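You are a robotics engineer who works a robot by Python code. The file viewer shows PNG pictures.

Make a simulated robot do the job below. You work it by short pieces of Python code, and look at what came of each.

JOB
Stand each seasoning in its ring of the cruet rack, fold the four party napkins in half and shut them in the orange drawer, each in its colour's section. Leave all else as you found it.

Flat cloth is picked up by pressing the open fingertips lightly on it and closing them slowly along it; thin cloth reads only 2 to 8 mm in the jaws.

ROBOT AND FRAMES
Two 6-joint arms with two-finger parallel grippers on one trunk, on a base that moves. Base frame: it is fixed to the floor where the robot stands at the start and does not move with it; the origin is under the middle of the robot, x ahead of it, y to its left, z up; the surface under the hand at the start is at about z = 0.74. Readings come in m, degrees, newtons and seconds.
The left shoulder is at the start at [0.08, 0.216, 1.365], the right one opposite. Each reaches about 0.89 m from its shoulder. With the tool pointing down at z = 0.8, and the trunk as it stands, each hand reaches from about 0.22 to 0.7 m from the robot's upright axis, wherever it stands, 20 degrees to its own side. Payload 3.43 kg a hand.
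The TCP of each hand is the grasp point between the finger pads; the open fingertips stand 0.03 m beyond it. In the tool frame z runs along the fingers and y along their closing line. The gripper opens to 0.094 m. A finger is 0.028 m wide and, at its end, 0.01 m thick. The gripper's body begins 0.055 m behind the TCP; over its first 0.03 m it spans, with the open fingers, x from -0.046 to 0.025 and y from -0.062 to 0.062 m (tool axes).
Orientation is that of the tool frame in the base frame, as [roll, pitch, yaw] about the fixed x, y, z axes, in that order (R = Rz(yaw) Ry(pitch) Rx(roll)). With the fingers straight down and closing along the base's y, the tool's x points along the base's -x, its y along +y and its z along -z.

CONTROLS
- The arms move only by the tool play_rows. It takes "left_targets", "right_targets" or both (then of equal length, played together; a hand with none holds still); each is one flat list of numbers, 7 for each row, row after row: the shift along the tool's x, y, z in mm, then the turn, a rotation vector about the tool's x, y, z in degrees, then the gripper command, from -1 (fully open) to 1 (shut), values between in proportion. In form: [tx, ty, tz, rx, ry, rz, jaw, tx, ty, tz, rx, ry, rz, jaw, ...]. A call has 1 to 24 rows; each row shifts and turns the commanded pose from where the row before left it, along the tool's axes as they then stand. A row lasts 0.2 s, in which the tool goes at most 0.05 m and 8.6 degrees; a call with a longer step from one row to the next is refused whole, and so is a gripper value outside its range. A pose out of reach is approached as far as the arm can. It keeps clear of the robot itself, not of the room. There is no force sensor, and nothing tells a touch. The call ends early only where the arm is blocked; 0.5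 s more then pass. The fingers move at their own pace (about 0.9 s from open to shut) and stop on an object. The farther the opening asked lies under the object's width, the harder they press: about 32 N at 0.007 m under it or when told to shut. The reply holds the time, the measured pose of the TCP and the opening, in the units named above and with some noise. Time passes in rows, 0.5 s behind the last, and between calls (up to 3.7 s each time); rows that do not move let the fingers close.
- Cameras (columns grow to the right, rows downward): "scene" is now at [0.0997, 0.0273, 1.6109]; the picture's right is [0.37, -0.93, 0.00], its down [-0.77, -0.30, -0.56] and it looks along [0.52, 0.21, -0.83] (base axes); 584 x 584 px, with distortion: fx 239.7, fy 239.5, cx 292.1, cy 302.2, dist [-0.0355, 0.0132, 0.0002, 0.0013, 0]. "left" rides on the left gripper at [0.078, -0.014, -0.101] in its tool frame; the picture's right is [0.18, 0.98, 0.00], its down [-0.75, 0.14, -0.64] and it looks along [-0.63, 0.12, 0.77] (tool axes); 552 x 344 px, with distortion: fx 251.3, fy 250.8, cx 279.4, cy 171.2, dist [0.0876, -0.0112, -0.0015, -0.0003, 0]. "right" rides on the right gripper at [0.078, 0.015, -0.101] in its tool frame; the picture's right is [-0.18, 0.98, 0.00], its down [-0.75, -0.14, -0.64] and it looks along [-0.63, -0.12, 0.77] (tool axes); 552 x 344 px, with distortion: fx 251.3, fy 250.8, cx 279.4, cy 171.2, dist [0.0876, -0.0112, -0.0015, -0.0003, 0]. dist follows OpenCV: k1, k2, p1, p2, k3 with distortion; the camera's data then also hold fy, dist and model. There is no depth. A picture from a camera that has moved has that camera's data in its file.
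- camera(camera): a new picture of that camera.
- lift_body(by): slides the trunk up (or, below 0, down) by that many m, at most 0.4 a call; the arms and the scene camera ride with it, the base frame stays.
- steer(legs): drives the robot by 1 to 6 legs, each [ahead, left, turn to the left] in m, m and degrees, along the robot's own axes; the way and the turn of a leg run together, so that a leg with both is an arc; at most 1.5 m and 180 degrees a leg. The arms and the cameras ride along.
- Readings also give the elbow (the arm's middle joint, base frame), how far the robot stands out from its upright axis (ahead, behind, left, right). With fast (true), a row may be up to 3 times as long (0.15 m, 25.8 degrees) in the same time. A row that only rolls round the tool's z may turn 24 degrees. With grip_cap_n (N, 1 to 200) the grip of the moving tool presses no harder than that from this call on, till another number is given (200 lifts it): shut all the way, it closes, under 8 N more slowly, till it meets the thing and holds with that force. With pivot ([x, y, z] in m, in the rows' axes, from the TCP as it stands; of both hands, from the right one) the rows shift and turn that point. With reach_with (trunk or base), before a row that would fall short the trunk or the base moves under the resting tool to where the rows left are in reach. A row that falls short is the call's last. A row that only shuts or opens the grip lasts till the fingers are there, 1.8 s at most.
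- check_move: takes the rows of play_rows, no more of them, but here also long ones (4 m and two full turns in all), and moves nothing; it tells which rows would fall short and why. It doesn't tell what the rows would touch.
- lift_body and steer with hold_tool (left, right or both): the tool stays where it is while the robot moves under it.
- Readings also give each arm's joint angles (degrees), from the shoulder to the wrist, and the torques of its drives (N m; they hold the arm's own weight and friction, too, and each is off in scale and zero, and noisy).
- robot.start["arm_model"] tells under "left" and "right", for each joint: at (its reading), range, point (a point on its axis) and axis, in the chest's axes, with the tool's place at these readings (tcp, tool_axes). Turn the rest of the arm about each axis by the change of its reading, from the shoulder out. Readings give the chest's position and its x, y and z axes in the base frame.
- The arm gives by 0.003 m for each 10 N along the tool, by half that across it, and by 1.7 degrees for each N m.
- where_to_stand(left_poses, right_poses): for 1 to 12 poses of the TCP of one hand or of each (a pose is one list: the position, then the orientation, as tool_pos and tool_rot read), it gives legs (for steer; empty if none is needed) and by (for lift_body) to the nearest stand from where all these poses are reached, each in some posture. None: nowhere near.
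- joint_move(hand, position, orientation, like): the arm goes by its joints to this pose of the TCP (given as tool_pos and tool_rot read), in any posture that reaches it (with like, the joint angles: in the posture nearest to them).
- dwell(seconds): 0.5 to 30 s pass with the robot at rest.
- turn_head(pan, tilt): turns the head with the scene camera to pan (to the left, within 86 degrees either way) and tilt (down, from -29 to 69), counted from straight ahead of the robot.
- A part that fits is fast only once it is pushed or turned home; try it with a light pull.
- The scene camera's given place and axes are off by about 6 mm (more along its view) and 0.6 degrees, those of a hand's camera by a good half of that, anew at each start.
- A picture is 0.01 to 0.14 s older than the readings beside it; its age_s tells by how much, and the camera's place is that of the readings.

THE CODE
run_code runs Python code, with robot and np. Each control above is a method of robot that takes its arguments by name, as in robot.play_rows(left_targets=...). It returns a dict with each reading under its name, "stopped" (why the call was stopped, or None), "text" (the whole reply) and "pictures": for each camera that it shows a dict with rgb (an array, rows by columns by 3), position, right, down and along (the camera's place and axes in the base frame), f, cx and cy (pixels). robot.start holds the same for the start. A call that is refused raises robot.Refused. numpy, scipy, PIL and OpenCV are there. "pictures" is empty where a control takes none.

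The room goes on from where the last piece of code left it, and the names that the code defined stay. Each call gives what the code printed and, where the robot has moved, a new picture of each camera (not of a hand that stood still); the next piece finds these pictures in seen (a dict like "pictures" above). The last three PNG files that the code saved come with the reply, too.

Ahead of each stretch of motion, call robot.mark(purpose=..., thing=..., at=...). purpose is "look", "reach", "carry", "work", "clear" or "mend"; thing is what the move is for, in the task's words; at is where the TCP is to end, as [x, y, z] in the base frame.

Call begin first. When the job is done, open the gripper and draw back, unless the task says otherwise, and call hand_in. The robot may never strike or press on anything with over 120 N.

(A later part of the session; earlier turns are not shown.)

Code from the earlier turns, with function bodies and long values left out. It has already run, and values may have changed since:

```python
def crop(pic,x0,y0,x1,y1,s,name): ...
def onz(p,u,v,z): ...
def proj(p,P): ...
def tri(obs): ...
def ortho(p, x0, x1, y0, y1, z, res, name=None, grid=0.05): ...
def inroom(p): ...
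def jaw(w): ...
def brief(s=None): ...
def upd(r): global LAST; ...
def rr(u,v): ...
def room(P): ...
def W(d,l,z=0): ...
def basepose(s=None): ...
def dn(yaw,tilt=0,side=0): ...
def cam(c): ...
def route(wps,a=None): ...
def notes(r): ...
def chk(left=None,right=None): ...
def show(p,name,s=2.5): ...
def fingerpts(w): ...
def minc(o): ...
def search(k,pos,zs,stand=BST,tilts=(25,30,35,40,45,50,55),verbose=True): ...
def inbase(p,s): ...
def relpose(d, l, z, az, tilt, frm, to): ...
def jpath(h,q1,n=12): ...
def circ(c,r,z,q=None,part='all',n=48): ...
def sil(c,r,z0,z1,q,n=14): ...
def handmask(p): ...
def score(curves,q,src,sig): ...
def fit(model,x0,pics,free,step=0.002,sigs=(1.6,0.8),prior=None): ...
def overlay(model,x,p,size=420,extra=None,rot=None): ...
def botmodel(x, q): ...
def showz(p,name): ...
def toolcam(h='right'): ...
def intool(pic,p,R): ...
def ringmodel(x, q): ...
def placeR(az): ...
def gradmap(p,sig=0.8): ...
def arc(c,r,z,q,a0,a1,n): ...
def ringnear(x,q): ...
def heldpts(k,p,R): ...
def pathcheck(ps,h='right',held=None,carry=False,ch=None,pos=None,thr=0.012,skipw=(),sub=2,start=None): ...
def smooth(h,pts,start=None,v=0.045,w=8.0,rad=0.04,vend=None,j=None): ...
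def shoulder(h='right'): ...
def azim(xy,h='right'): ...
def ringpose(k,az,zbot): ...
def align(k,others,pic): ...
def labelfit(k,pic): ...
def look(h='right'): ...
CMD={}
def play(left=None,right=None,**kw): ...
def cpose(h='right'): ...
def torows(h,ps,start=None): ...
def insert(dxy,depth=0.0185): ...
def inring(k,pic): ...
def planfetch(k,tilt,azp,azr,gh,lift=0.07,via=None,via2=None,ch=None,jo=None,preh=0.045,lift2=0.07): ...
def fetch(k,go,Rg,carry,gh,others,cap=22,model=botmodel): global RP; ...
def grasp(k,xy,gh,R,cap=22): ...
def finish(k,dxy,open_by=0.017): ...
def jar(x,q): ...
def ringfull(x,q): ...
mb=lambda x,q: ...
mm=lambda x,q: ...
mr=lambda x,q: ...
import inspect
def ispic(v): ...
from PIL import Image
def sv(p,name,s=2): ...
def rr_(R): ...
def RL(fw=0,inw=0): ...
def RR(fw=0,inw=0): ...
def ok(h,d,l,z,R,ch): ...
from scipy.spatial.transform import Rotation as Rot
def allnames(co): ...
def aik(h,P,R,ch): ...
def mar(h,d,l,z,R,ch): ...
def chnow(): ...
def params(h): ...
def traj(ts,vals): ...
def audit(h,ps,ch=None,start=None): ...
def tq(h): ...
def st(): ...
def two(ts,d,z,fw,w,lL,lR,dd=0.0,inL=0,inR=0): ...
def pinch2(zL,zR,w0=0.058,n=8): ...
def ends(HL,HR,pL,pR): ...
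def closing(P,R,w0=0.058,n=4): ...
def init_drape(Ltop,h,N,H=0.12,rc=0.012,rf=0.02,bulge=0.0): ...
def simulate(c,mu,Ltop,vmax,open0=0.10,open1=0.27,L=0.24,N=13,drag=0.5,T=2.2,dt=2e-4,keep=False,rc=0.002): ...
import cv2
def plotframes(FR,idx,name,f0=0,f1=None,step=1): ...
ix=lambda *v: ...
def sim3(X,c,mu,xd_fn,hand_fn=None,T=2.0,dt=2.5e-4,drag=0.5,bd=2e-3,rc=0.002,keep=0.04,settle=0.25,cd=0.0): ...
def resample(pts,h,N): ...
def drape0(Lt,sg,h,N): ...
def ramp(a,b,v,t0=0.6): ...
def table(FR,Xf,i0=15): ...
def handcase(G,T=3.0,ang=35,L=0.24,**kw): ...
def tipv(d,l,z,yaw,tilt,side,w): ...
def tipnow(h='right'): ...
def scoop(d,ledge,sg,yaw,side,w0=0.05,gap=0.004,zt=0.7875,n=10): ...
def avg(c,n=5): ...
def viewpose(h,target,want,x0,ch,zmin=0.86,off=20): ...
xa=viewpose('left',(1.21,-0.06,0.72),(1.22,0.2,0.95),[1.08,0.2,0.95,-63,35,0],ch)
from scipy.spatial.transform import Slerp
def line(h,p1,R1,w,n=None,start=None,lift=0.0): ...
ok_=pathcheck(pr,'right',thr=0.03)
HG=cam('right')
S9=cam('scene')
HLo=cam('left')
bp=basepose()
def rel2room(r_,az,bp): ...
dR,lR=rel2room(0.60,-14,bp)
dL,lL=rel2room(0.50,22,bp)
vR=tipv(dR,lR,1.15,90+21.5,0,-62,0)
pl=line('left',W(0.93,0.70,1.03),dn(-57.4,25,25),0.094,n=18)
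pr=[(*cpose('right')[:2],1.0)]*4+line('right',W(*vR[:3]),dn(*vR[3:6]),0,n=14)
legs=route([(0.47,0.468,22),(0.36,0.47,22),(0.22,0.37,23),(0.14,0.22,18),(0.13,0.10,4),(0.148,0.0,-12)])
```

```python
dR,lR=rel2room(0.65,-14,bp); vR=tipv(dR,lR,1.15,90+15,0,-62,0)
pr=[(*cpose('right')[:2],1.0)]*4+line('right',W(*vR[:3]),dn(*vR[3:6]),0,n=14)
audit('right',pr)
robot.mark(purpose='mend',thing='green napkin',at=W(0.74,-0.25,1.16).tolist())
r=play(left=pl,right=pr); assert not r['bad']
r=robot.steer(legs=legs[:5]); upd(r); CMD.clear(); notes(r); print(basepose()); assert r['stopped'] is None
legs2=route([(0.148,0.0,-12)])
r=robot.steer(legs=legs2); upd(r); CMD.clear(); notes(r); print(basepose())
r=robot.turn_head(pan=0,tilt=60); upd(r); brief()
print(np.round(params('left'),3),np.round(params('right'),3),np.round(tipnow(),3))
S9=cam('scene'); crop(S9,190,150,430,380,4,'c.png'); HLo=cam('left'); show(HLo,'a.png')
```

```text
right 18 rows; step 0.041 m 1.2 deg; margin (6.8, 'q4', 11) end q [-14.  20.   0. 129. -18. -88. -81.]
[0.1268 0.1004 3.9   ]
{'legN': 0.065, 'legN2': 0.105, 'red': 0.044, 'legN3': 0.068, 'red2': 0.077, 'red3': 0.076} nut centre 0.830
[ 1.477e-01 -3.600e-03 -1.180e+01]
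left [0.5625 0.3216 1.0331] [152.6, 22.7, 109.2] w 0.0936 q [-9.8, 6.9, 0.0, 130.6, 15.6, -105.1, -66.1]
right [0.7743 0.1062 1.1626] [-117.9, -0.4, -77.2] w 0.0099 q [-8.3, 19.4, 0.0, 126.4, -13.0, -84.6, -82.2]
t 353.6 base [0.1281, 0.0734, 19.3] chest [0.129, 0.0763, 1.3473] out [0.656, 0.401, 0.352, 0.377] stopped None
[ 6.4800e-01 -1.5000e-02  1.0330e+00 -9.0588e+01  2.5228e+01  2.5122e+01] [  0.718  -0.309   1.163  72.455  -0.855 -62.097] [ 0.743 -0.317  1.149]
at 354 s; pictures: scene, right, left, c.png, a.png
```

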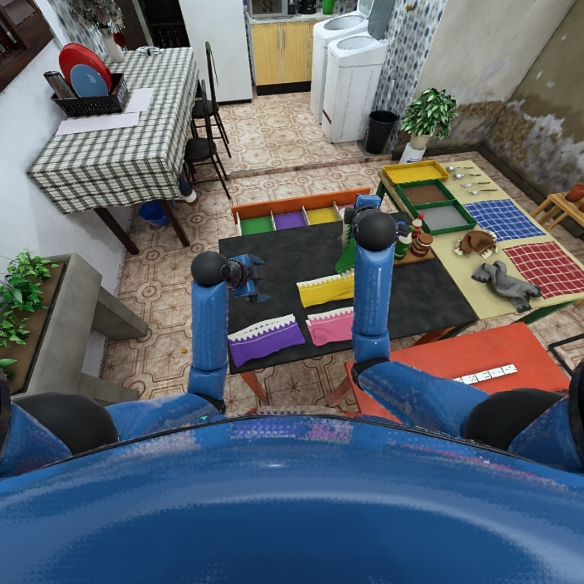

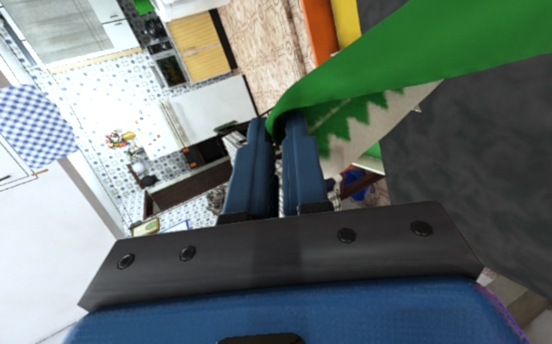

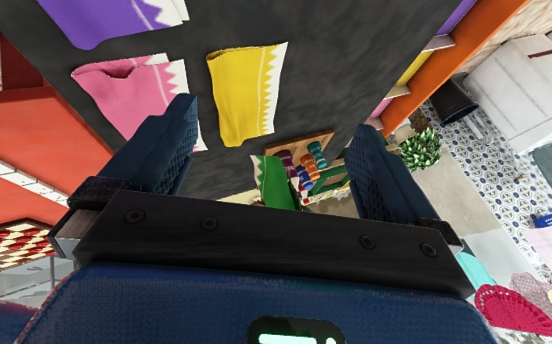

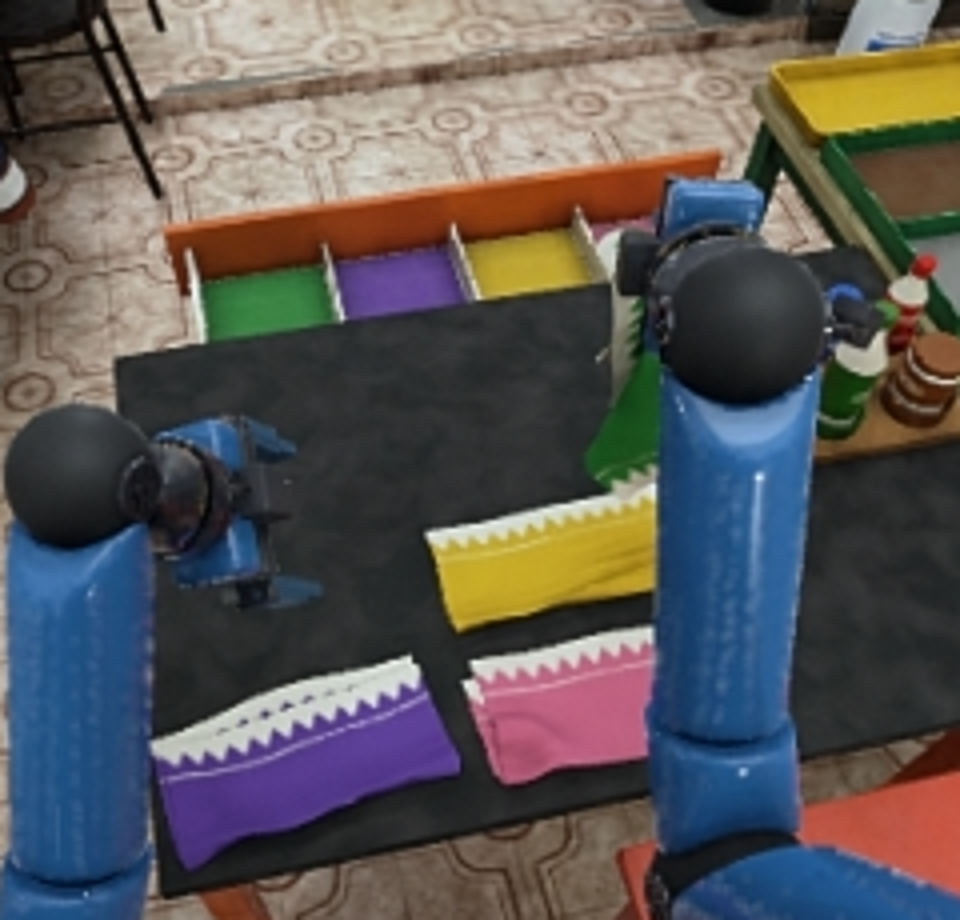

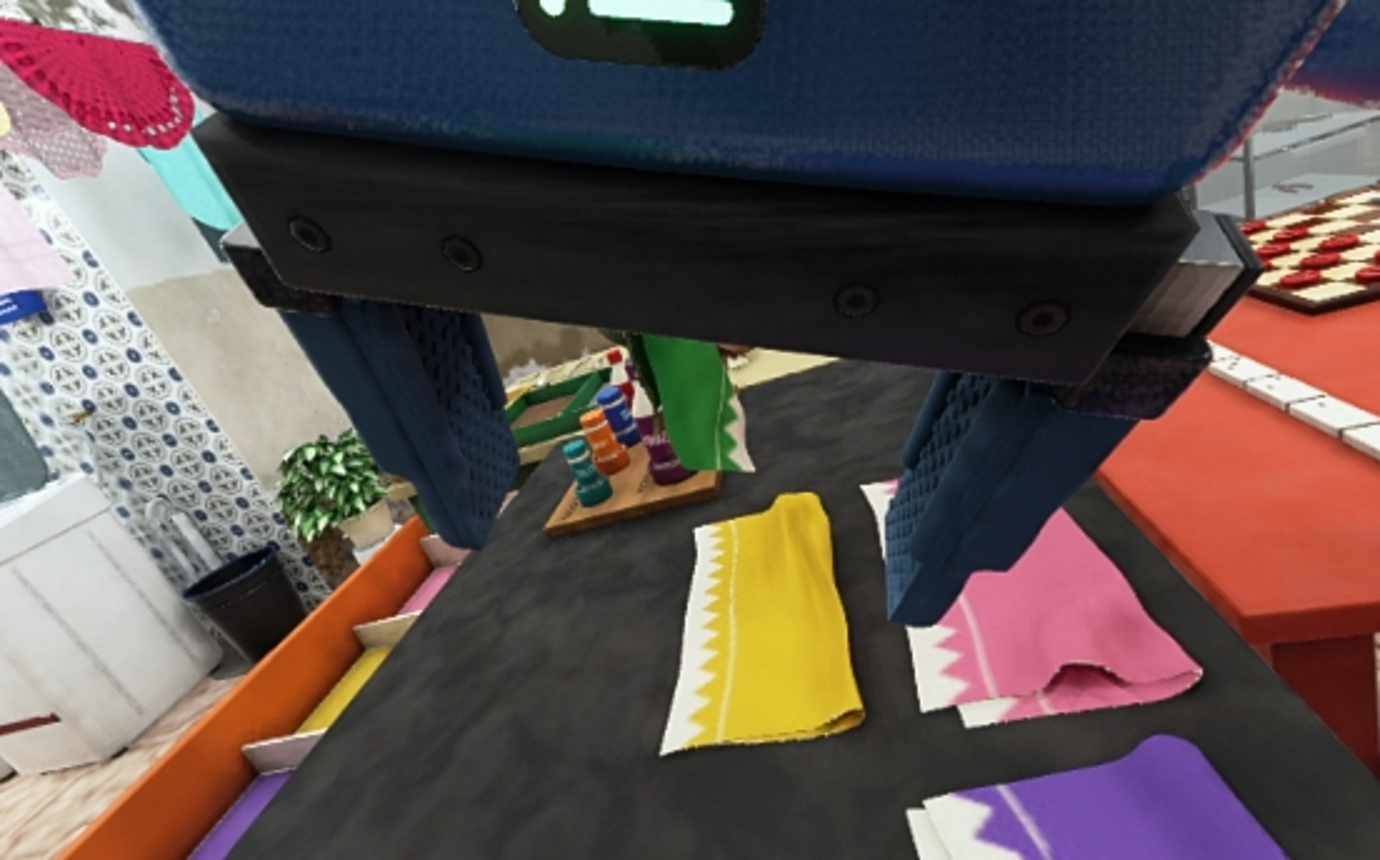

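```python
pl=traj([0,9],[[*params('left'),0.094],tipv(0.765,-0.14,1.02,-90,66,0,0.07)])
audit('left',pl)
robot.mark(purpose='mend',thing='green napkin',at=pl[-1][0].tolist())
r=play(left=pl)
S9=cam('scene'); crop(S9,300,180,420,300,8,'c.png'); HLo=cam('left'); show(HLo,'a.png'); HG=cam('right'); show(HG,'b.png')
```

```text
left 9 rows; step 0.017 m 5.3 deg; margin (10.9, 'q6', 0) end q [ -1.  27.   0.  84.  63. -87. -66.]
at 357 s; pictures: scene, left, c.png, a.png, b.png
```

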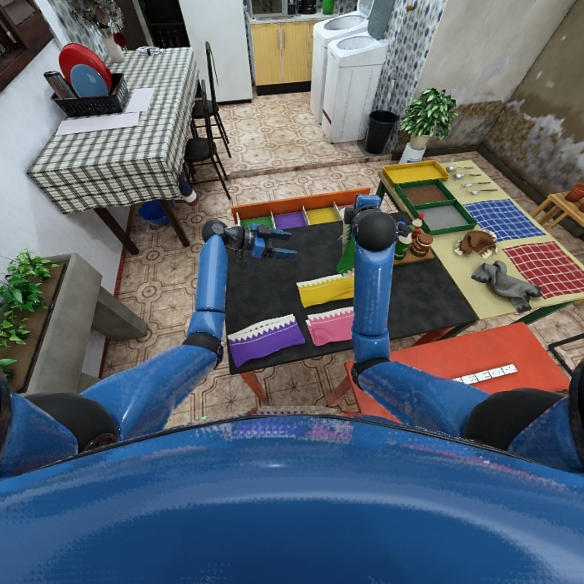

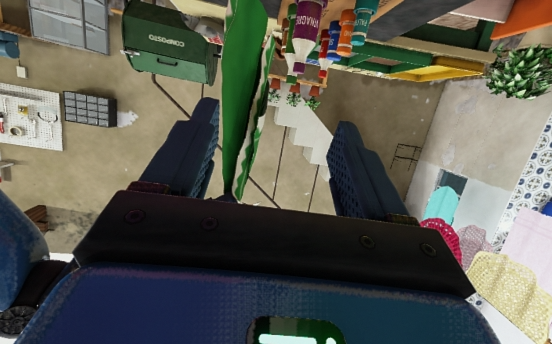

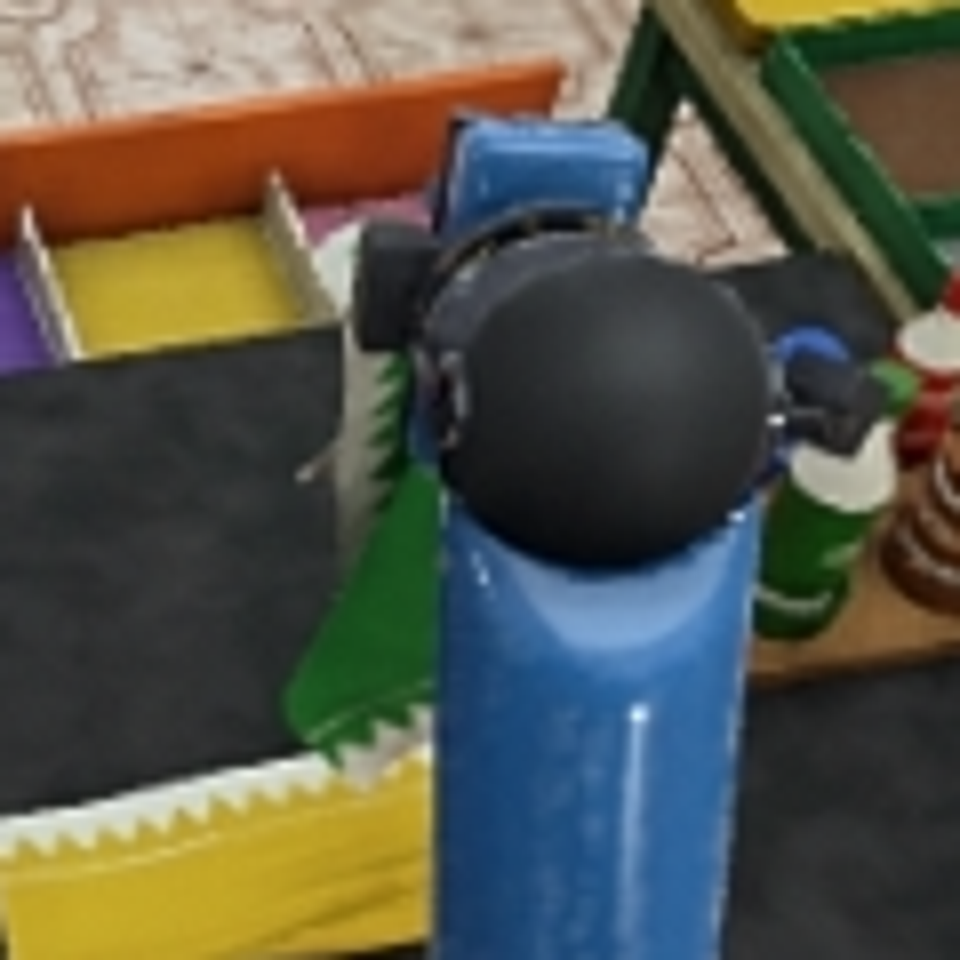

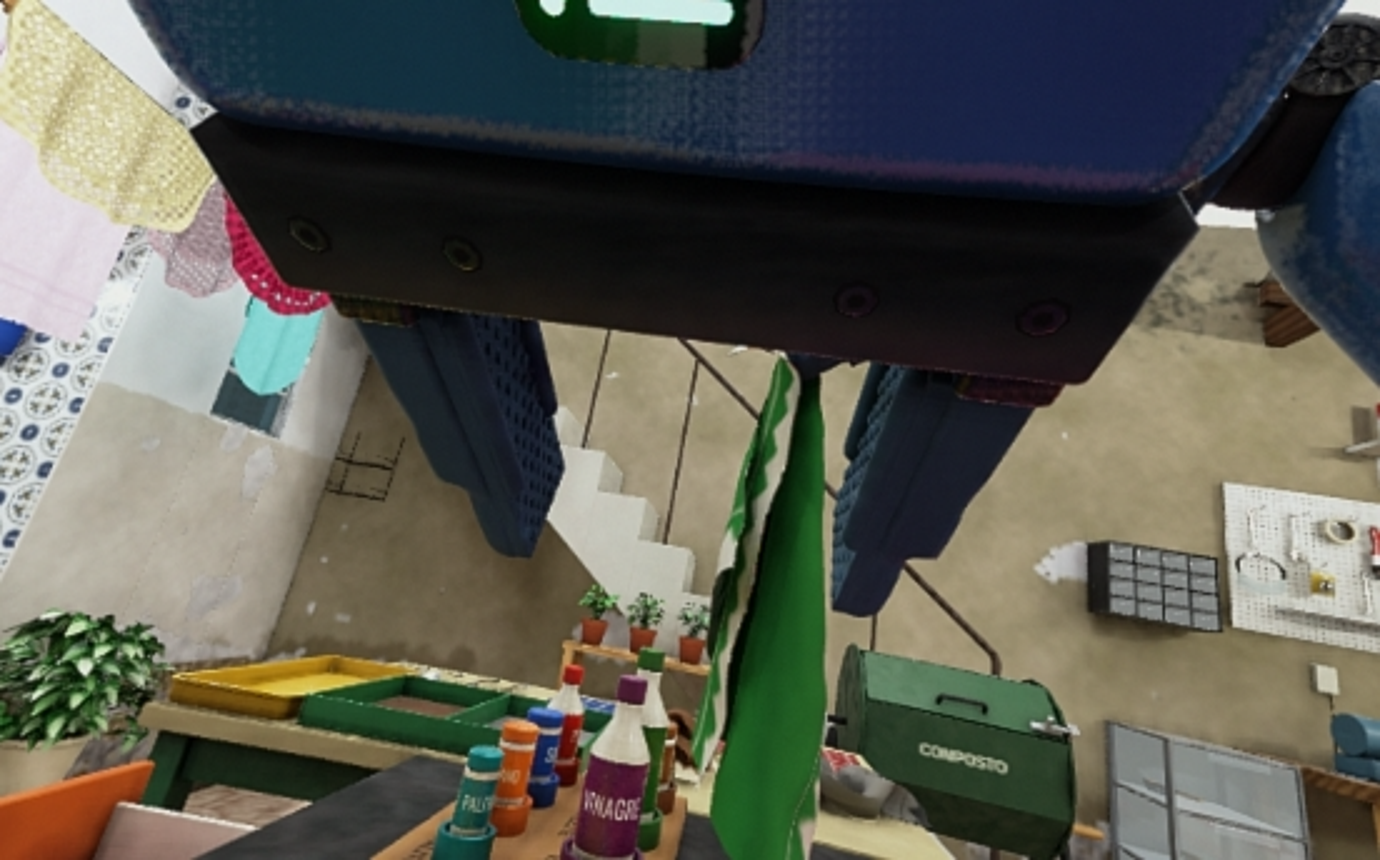

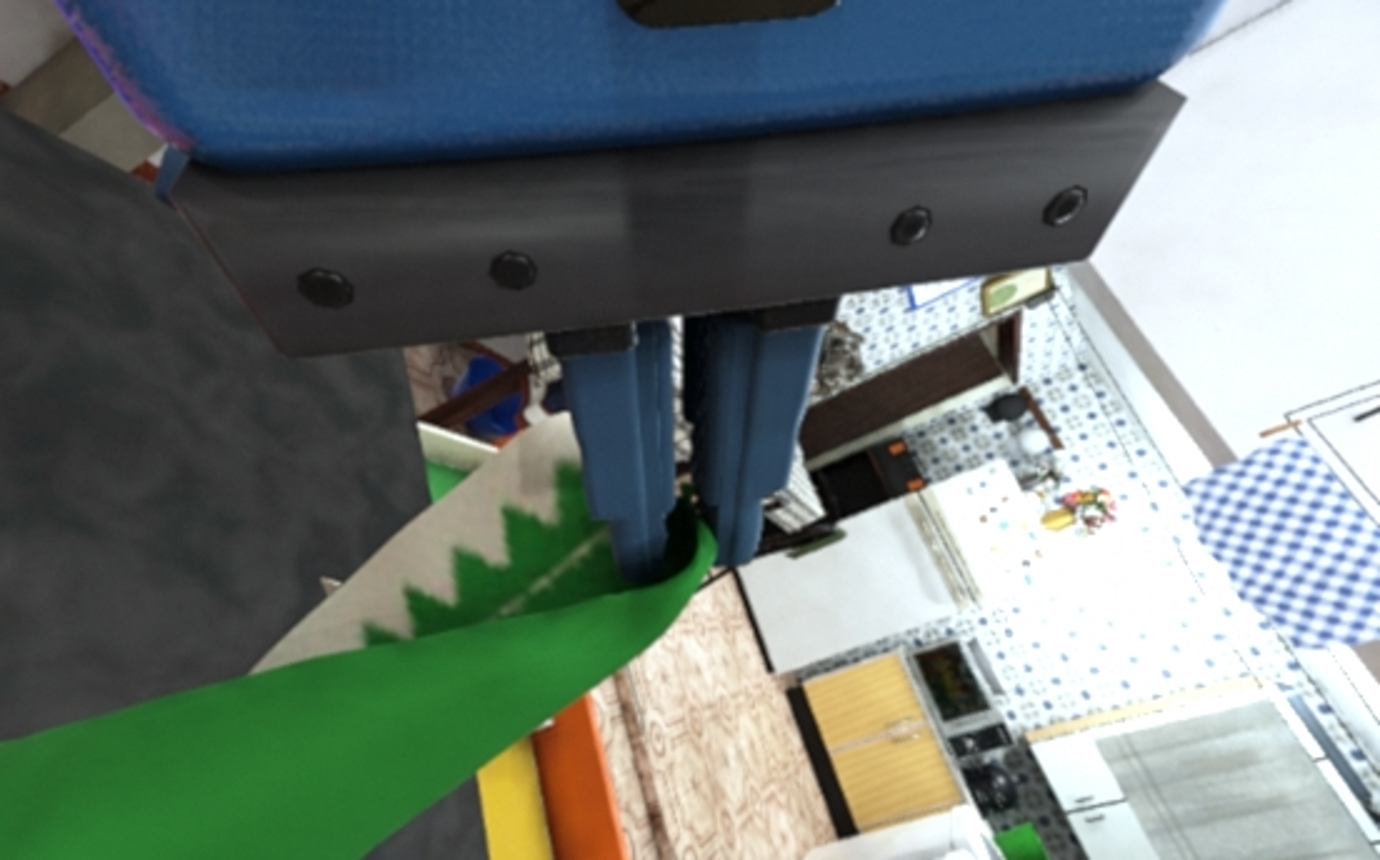

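```python
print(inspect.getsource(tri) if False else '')
obs=[(S9,300+298/8,180+477/8),(HG,*rr(322,578)),(HLo,*rr(718,572))]
try:
    o=tri(obs); print(o)
    P_=o[0] if isinstance(o,tuple) else o; print(np.round(room(P_),4))
except Exception as e: print('ERR',e)
o=tri(obs[:2]); P2_=o[0] if isinstance(o,tuple) else o; print(np.round(room(P2_),4), proj(HLo,P2_), rr(718,572))
im=HLo['rgb'][::-1,::-1][130:344,250:350]; Image.fromarray((255*(im/255.)**0.7).astype(np.uint8)).resize((500,1070),Image.BICUBIC).save('a.png')
```

```text
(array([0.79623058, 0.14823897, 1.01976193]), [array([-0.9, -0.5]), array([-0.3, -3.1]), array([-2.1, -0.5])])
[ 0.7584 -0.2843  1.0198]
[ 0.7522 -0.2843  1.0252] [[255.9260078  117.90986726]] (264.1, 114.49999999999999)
at 357 s; pictures: a.png
```

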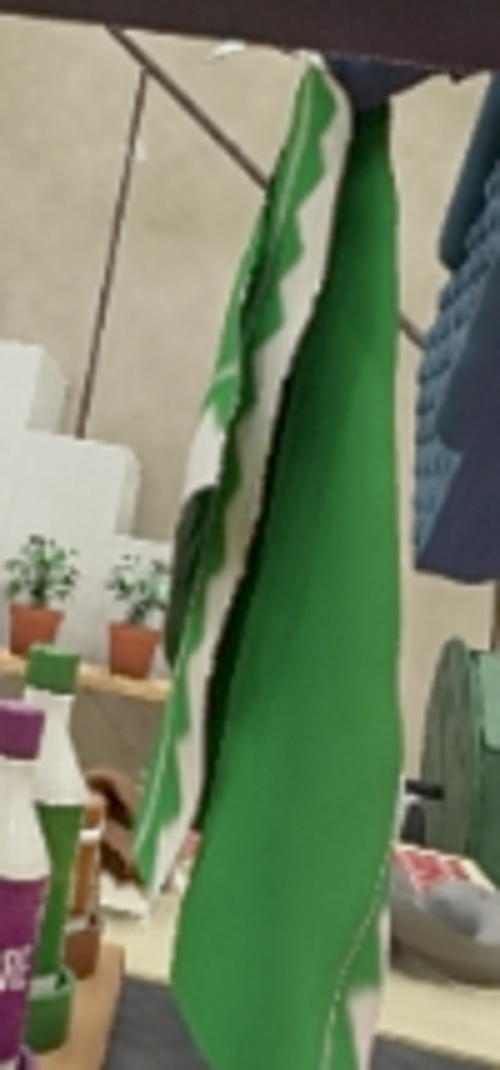

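```python
def ray(p,u,v):
    c=np.array(p['position']); a=onz(p,u,v,c[2]-1.0)-c
    q=proj(p,c+a)[0]
    if np.hypot(q[0]-u,q[1]-v)>2: a=-a
    return c,a/np.linalg.norm(a)
def onplane(p,u,v,axis,val):
    c,a=ray(p,u,v); c_=room(c); a_=room(c+a)-c_; return c_+a_*(val-c_[axis])/a_[axis]
for u in [(343,340),(338,420),(334,480),(336,550)]:
    print('scene',np.round(onplane(S9,300+u[0]/8,180+u[1]/8,0,0.742),3))
for u in [(560,420),(450,490),(380,550),(300,622),(255,670)]:
    print('right',np.round(onplane(HG,*rr(*u),0,0.742),3))
for u in [(800,385),(780,470),(752,560),(735,620),(722,700),(700,775)]:
    print('left',np.round(onplane(HLo,*rr(*u),1,-0.30),3))
```

```text
Traceback (most recent call last):
  File "code168", line 2, in ray
    c=np.array(p['position']); a=onz(p,u,v,c[2]-1.0)-c
                                 ~~~^^^^^^^^^^^^^^^^
  File "code2", line 9, in onz
    d=ray(p,u,v); o=np.array(p['position']); return o+d*(z-o[2])/d[2]
  File "code168", line 2, in ray
    c=np.array(p['position']); a=onz(p,u,v,c[2]-1.0)-c
                                 ~~~^^^^^^^^^^^^^^^^
  File "code2", line 9, in onz
    d=ray(p,u,v); o=np.array(p['position']); return o+d*(z-o[2])/d[2]
RecursionError: maximum recursion depth exceeded
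at 357 s; pictures: none, as the robot has not moved
```

```python
print([k for k in HLo.keys()])
def ray(p,u,v):
    K=np.array([[p['f'],0,p['cx']],[0,p.get('fy',p['f']),p['cy']],[0,0,1.]])
    x=cv2.undistortPointsIter(np.array([[[u,v]]],float),K,np.array(p['dist'],float),None,None,(3,50,1e-9))[0,0]
    d=x[0]*np.array(p['right'])+x[1]*np.array(p['down'])+np.array(p['along']); return d/np.linalg.norm(d)
print(np.round(room(tri(obs)[0]),4), proj(HLo,onz(HLo,30,40,0.8)), proj(S9,onz(S9,500,100,0.8)))
def onplane(p,u,v,axis,val):
    c=np.array(p['position']); a=ray(p,u,v); c_=room(c); a_=room(c+a)-c_; return c_+a_*(val-c_[axis])/a_[axis]
for u in [(343,340),(338,420),(334,480),(336,550)]:
    print('scene',np.round(onplane(S9,300+u[0]/8,180+u[1]/8,0,0.742),3))
for u in [(560,420),(450,490),(380,550),(300,622),(255,670)]:
    print('right',np.round(onplane(HG,*rr(*u),0,0.742),3))
for u in [(800,385),(780,470),(752,560),(735,620),(722,700),(700,775)]:
    print('left',np.round(onplane(HLo,*rr(*u),1,-0.30),3))
```

```text
['position', 'right', 'down', 'along', 'f', 'cx', 'cy', 'fy', 'dist', 'model', 'age_s', 'rgb']
[ 0.7584 -0.2843  1.0198] [[30. 40.]] [[500. 100.]]
scene [ 0.742 -0.285  1.102]
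scene [ 0.742 -0.291  1.062]
scene [ 0.742 -0.295  1.03 ]
scene [ 0.742 -0.304  0.988]
right [ 0.742 -0.278  1.127]
right [ 0.742 -0.282  1.088]
right [ 0.742 -0.289  1.06 ]
right [ 0.742 -0.299  1.029]
right [ 0.742 -0.306  1.011]
left [ 0.734 -0.3    1.122]
left [ 0.739 -0.3    1.075]
left [ 0.746 -0.3    1.029]
left [ 0.75  -0.3    1.001]
left [ 0.751 -0.3    0.966]
left [ 0.756 -0.3    0.935]
at 357 s; pictures: none, as the robot has not moved
```

```python
pl=traj([0,6],[[*params('left'),0.07],tipv(0.757,-0.262,1.013,-90,86,0,0.03)])
audit('left',pl); chk(left=pl)
r=play(left=pl); print(np.round(tipnow('left'),4))
S9=cam('scene'); crop(S9,300,200,380,280,12,'c.png'); HLo=cam('left'); show(HLo,'a.png'); HG=cam('right'); show(HG,'b.png')
```

```text
left 6 rows; step 0.020 m 3.3 deg; margin (14.4, 'q4', 5) end q [-12.  30.   0.  63.  84. -66. -85.]
[ 0.7556 -0.266   1.0118]
at 360 s; pictures: scene, left, c.png, a.png, b.png
```

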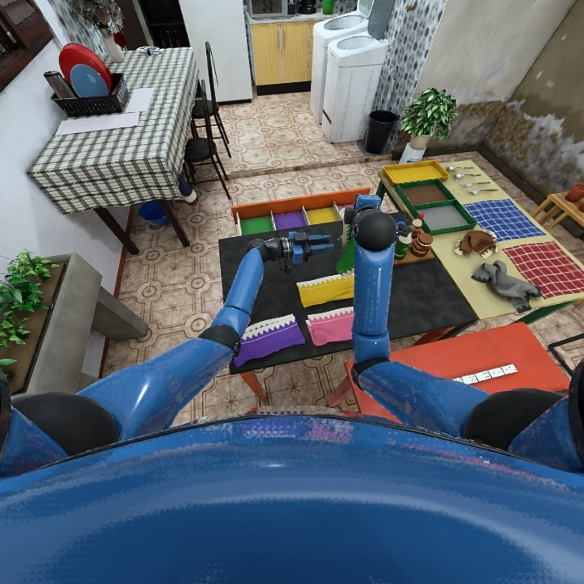

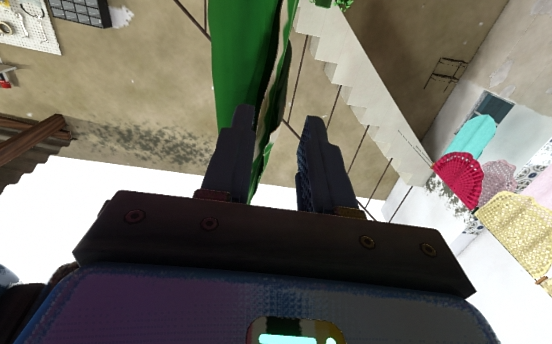

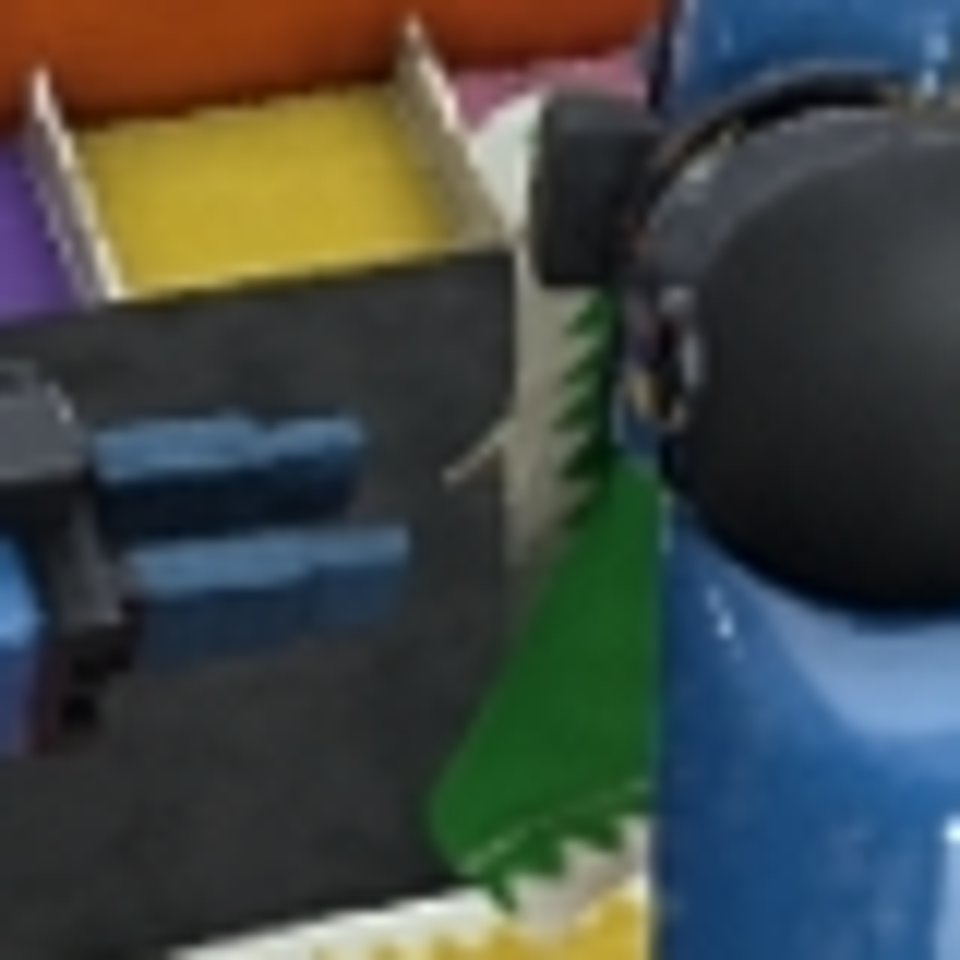

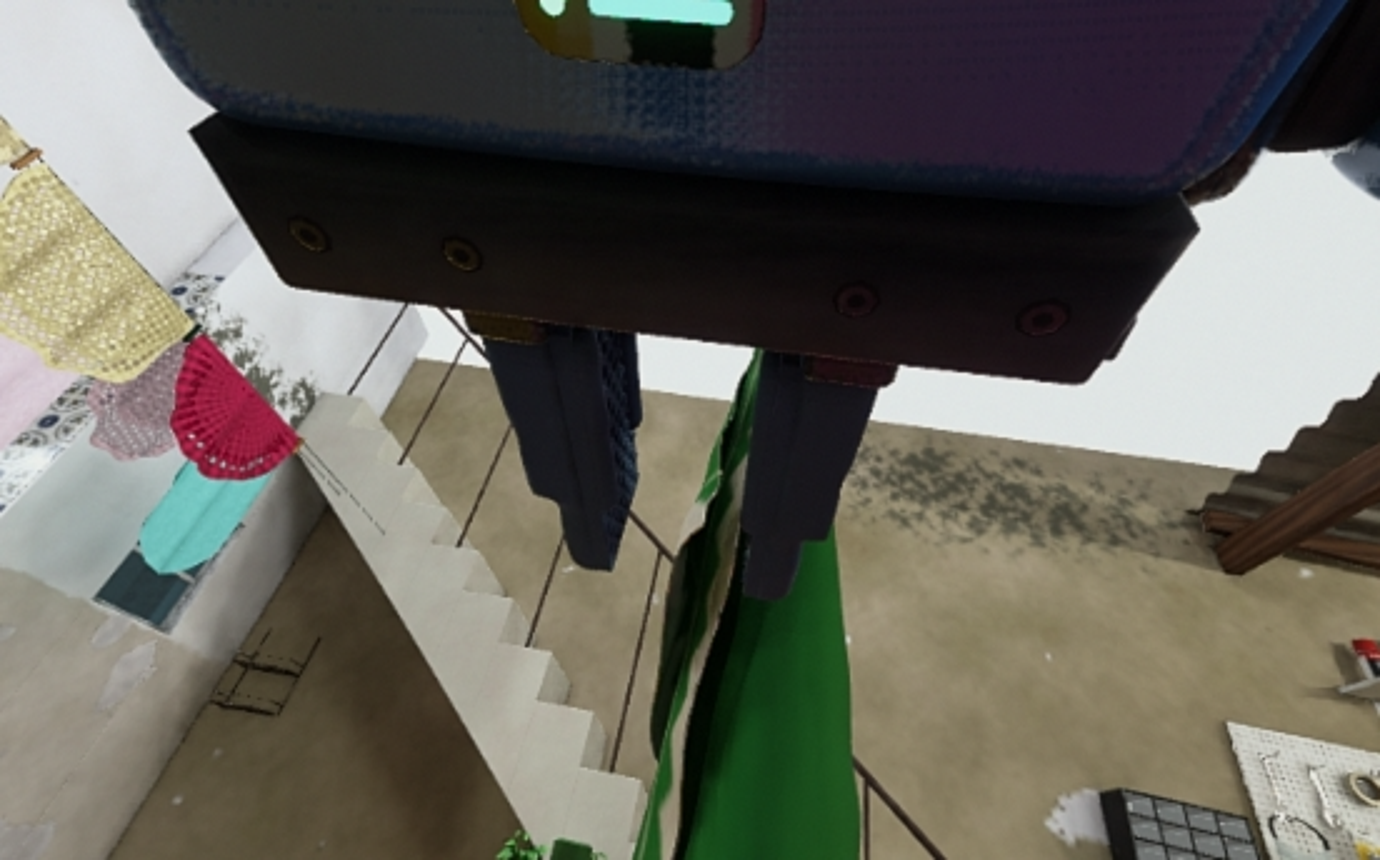

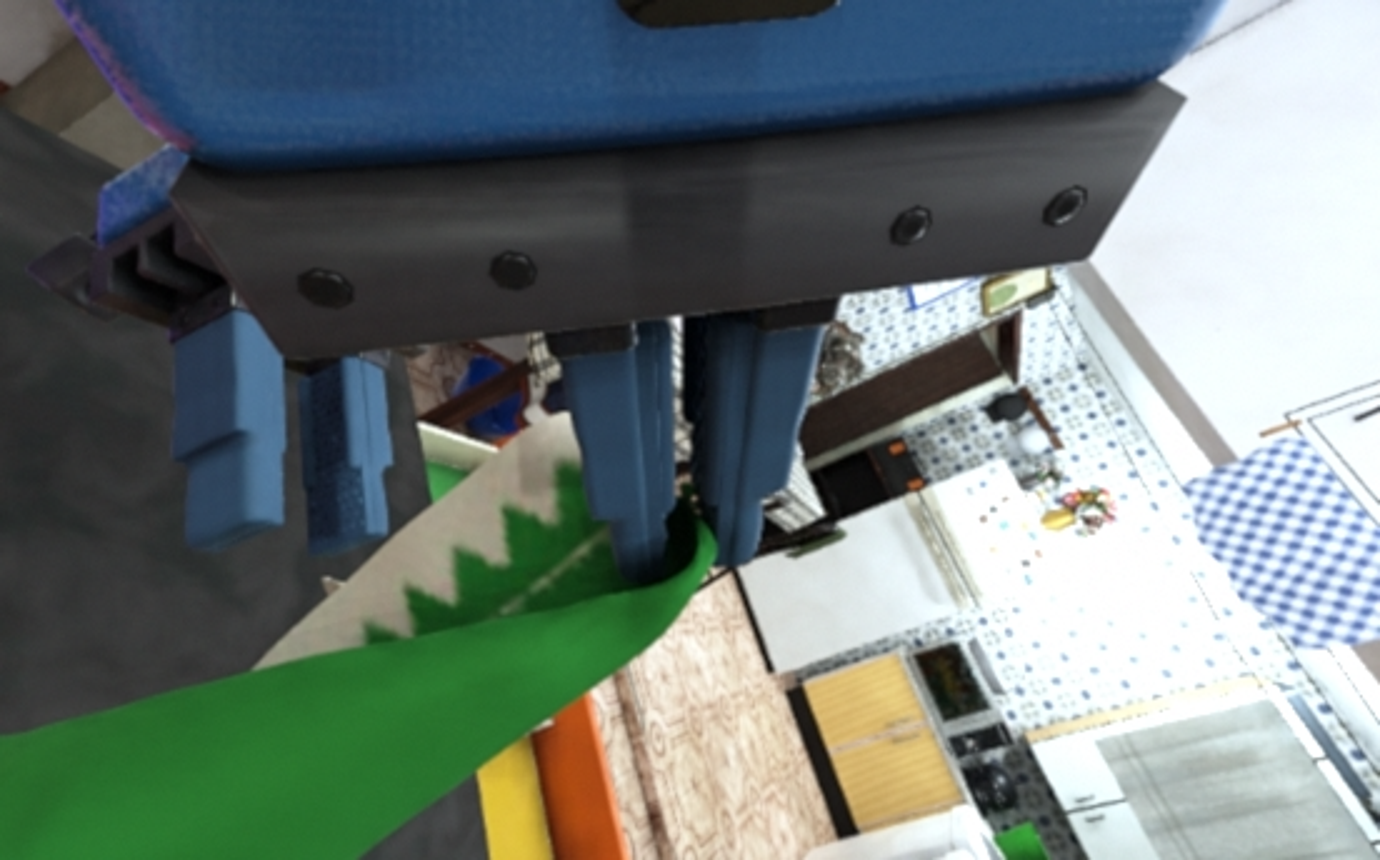

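```python
import inspect
st()
S=cam('scene'); HL=cam('left'); HR=cam('right')
from PIL import Image
Image.fromarray(S['rgb']).resize((1168,1168),Image.LANCZOS).save('s.png')
show(HL,'hl.png'); show(HR,'hr.png')
```

```text
at 360 s; pictures: s.png, hl.png, hr.png
```

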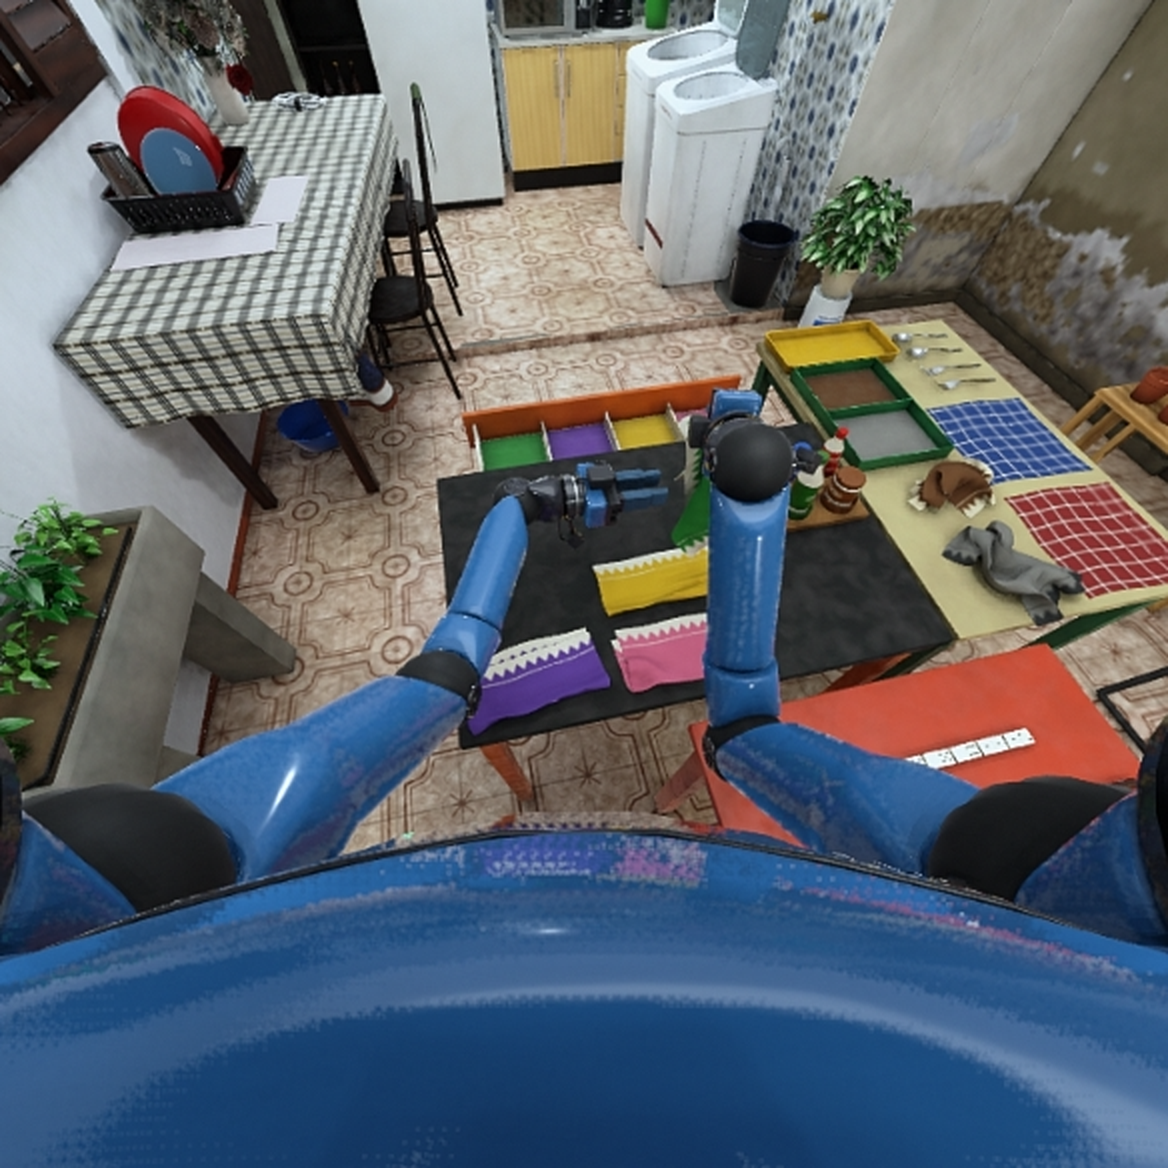

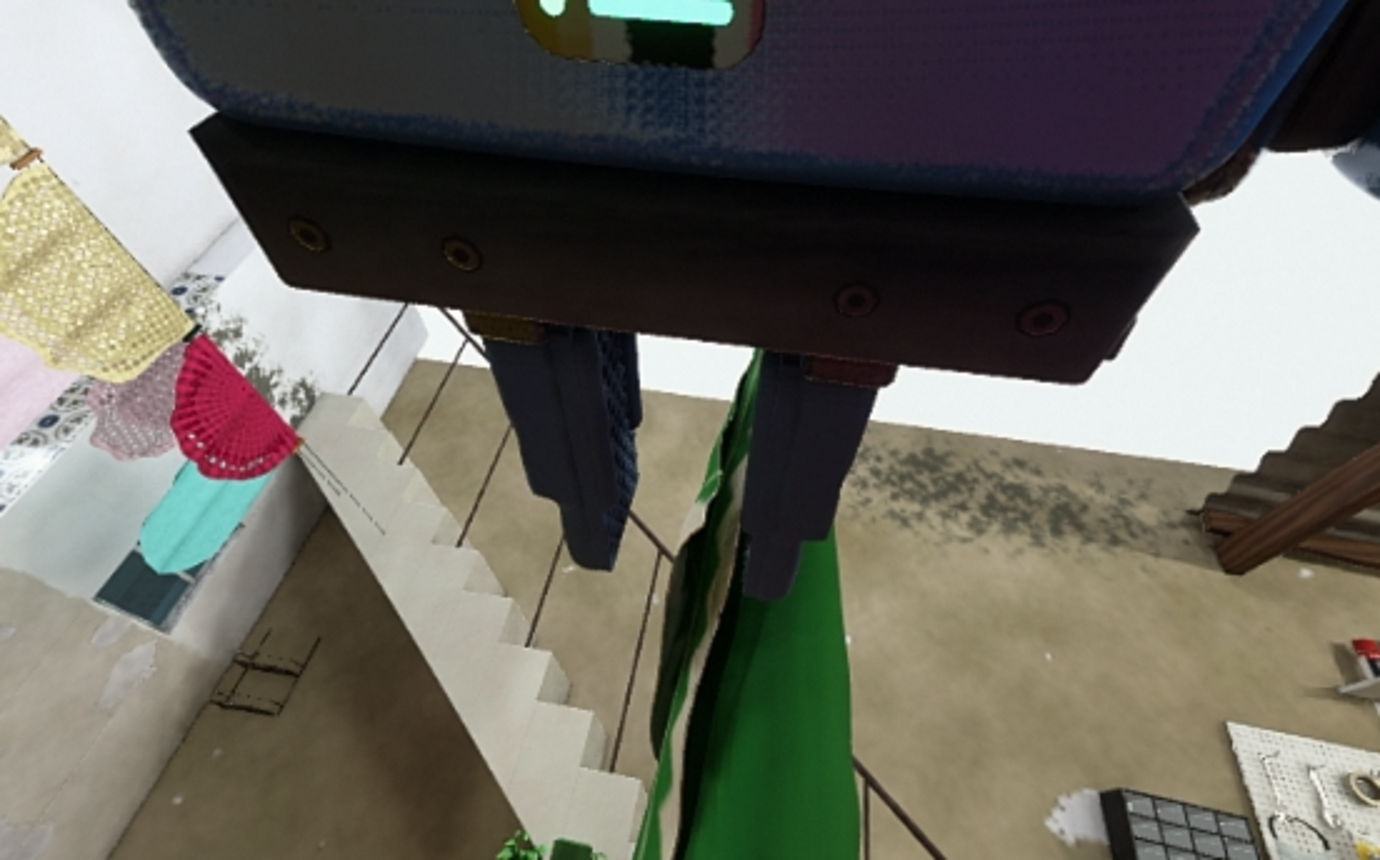

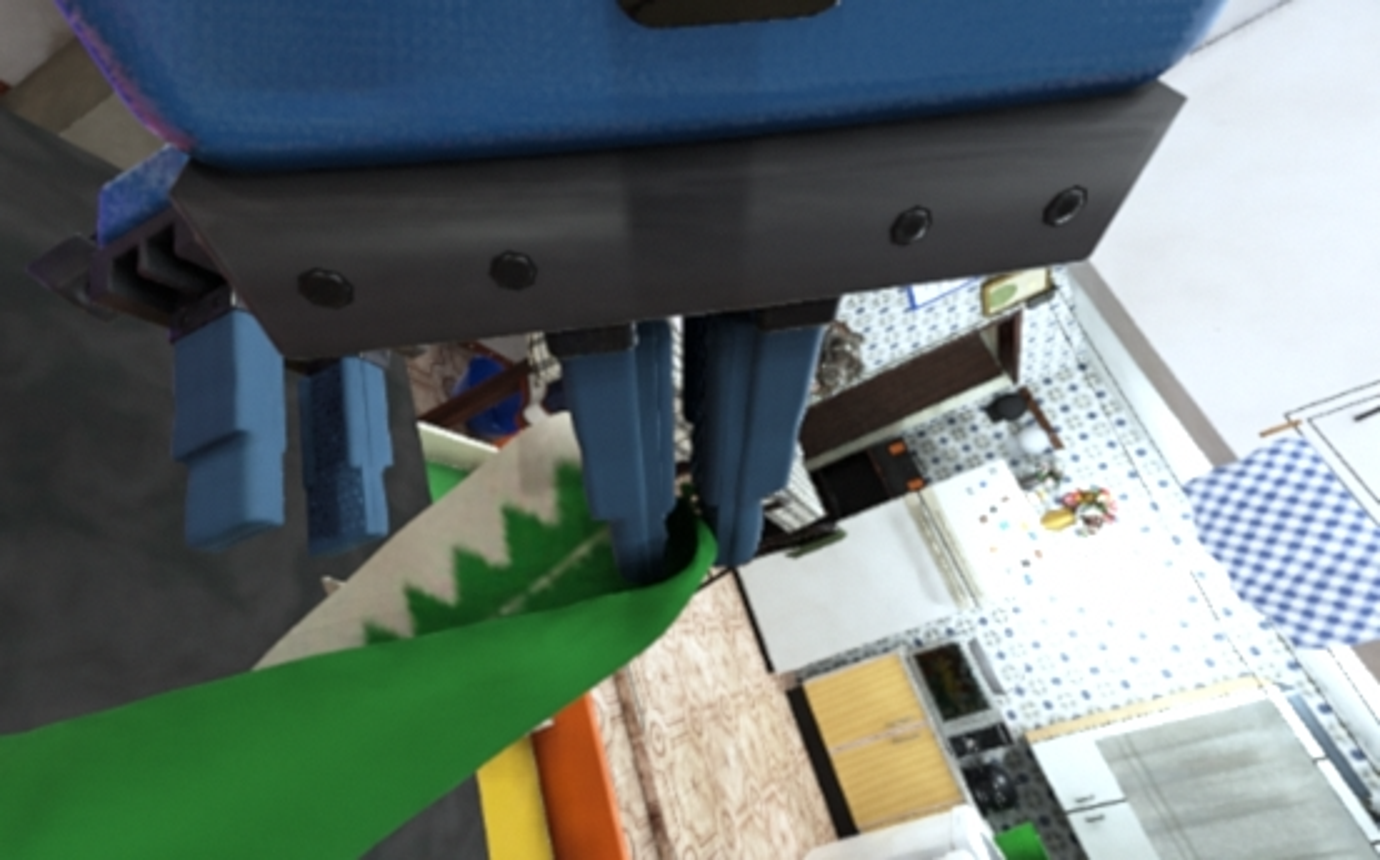

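```python
print(st())
print(params('left'),params('right'),tipnow('left'),tipnow('right'))
crop(S,300,180,420,300,8,'c1.png')
crop(HL,200,60,400,260,5,'c2.png')
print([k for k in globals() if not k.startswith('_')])
```

```text
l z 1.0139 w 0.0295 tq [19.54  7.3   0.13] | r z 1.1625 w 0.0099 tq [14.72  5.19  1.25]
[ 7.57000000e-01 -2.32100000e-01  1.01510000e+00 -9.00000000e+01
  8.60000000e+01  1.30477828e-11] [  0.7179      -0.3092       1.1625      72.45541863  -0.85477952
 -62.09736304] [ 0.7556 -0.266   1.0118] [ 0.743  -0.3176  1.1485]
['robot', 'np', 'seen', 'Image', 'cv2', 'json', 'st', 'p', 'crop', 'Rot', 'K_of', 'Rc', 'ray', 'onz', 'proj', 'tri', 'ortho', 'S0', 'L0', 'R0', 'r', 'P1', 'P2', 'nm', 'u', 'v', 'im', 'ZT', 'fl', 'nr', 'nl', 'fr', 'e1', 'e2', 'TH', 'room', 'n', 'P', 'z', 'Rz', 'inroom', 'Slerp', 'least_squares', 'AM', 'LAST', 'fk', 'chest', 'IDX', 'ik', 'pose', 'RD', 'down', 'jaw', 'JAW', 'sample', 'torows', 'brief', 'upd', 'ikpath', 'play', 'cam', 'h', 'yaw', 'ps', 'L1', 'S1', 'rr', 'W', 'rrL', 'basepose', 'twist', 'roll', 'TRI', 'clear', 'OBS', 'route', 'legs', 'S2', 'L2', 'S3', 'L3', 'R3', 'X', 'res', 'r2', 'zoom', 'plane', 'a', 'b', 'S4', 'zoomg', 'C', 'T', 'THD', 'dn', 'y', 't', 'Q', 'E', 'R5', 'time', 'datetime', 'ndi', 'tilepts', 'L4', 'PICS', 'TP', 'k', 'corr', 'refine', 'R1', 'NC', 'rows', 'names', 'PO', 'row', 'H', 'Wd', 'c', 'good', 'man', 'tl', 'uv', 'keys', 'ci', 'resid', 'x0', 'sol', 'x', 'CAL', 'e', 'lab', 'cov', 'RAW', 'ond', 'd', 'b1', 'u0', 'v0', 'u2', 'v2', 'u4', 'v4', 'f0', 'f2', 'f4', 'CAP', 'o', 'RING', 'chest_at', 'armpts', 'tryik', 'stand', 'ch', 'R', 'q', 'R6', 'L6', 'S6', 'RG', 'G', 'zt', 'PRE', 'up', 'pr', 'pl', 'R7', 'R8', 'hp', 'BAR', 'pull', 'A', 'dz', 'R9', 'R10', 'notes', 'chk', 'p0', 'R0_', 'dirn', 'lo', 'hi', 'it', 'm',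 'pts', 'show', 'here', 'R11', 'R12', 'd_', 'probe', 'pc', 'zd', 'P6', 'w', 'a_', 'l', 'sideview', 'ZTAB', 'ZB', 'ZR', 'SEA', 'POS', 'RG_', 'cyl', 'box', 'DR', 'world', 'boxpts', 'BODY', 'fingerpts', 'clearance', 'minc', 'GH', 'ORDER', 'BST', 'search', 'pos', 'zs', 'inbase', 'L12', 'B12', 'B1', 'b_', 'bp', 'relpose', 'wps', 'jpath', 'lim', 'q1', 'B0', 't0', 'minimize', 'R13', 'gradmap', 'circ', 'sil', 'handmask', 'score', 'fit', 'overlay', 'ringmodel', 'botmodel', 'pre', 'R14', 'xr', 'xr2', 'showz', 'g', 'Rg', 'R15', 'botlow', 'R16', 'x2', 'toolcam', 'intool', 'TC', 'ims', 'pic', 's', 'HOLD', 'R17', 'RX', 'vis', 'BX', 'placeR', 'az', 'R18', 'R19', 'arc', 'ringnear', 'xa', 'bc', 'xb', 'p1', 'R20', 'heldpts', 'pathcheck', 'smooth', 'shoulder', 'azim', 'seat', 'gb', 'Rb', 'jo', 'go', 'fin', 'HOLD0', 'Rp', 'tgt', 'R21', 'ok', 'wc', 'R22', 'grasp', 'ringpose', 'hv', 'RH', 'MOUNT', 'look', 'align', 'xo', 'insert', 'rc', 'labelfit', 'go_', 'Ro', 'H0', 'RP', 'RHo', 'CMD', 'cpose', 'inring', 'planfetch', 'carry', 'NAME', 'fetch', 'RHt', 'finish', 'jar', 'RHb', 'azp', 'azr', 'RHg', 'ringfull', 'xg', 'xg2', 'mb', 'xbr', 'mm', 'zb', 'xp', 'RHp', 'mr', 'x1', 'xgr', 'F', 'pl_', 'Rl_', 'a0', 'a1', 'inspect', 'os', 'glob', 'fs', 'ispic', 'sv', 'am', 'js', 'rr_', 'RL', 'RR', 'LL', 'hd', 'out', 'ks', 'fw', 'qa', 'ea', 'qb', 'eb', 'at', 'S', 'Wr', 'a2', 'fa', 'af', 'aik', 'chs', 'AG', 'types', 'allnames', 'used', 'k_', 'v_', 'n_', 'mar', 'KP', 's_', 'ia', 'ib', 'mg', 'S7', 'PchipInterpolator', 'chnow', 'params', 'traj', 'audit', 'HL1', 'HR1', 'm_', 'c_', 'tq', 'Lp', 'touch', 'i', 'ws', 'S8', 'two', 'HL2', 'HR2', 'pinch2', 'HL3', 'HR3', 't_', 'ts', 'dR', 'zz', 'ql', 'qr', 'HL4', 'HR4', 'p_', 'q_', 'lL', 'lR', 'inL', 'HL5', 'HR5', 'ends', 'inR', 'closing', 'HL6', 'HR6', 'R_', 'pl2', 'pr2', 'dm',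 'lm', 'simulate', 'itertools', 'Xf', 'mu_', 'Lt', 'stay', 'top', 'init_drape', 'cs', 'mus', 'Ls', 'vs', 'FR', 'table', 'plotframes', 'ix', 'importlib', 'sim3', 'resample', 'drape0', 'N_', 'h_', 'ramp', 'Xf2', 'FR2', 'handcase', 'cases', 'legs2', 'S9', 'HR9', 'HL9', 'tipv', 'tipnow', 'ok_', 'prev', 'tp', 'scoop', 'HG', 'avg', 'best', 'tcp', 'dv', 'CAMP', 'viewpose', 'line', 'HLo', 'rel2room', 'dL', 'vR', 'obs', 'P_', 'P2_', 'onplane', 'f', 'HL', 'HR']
at 360 s; pictures: c1.png, c2.png
```

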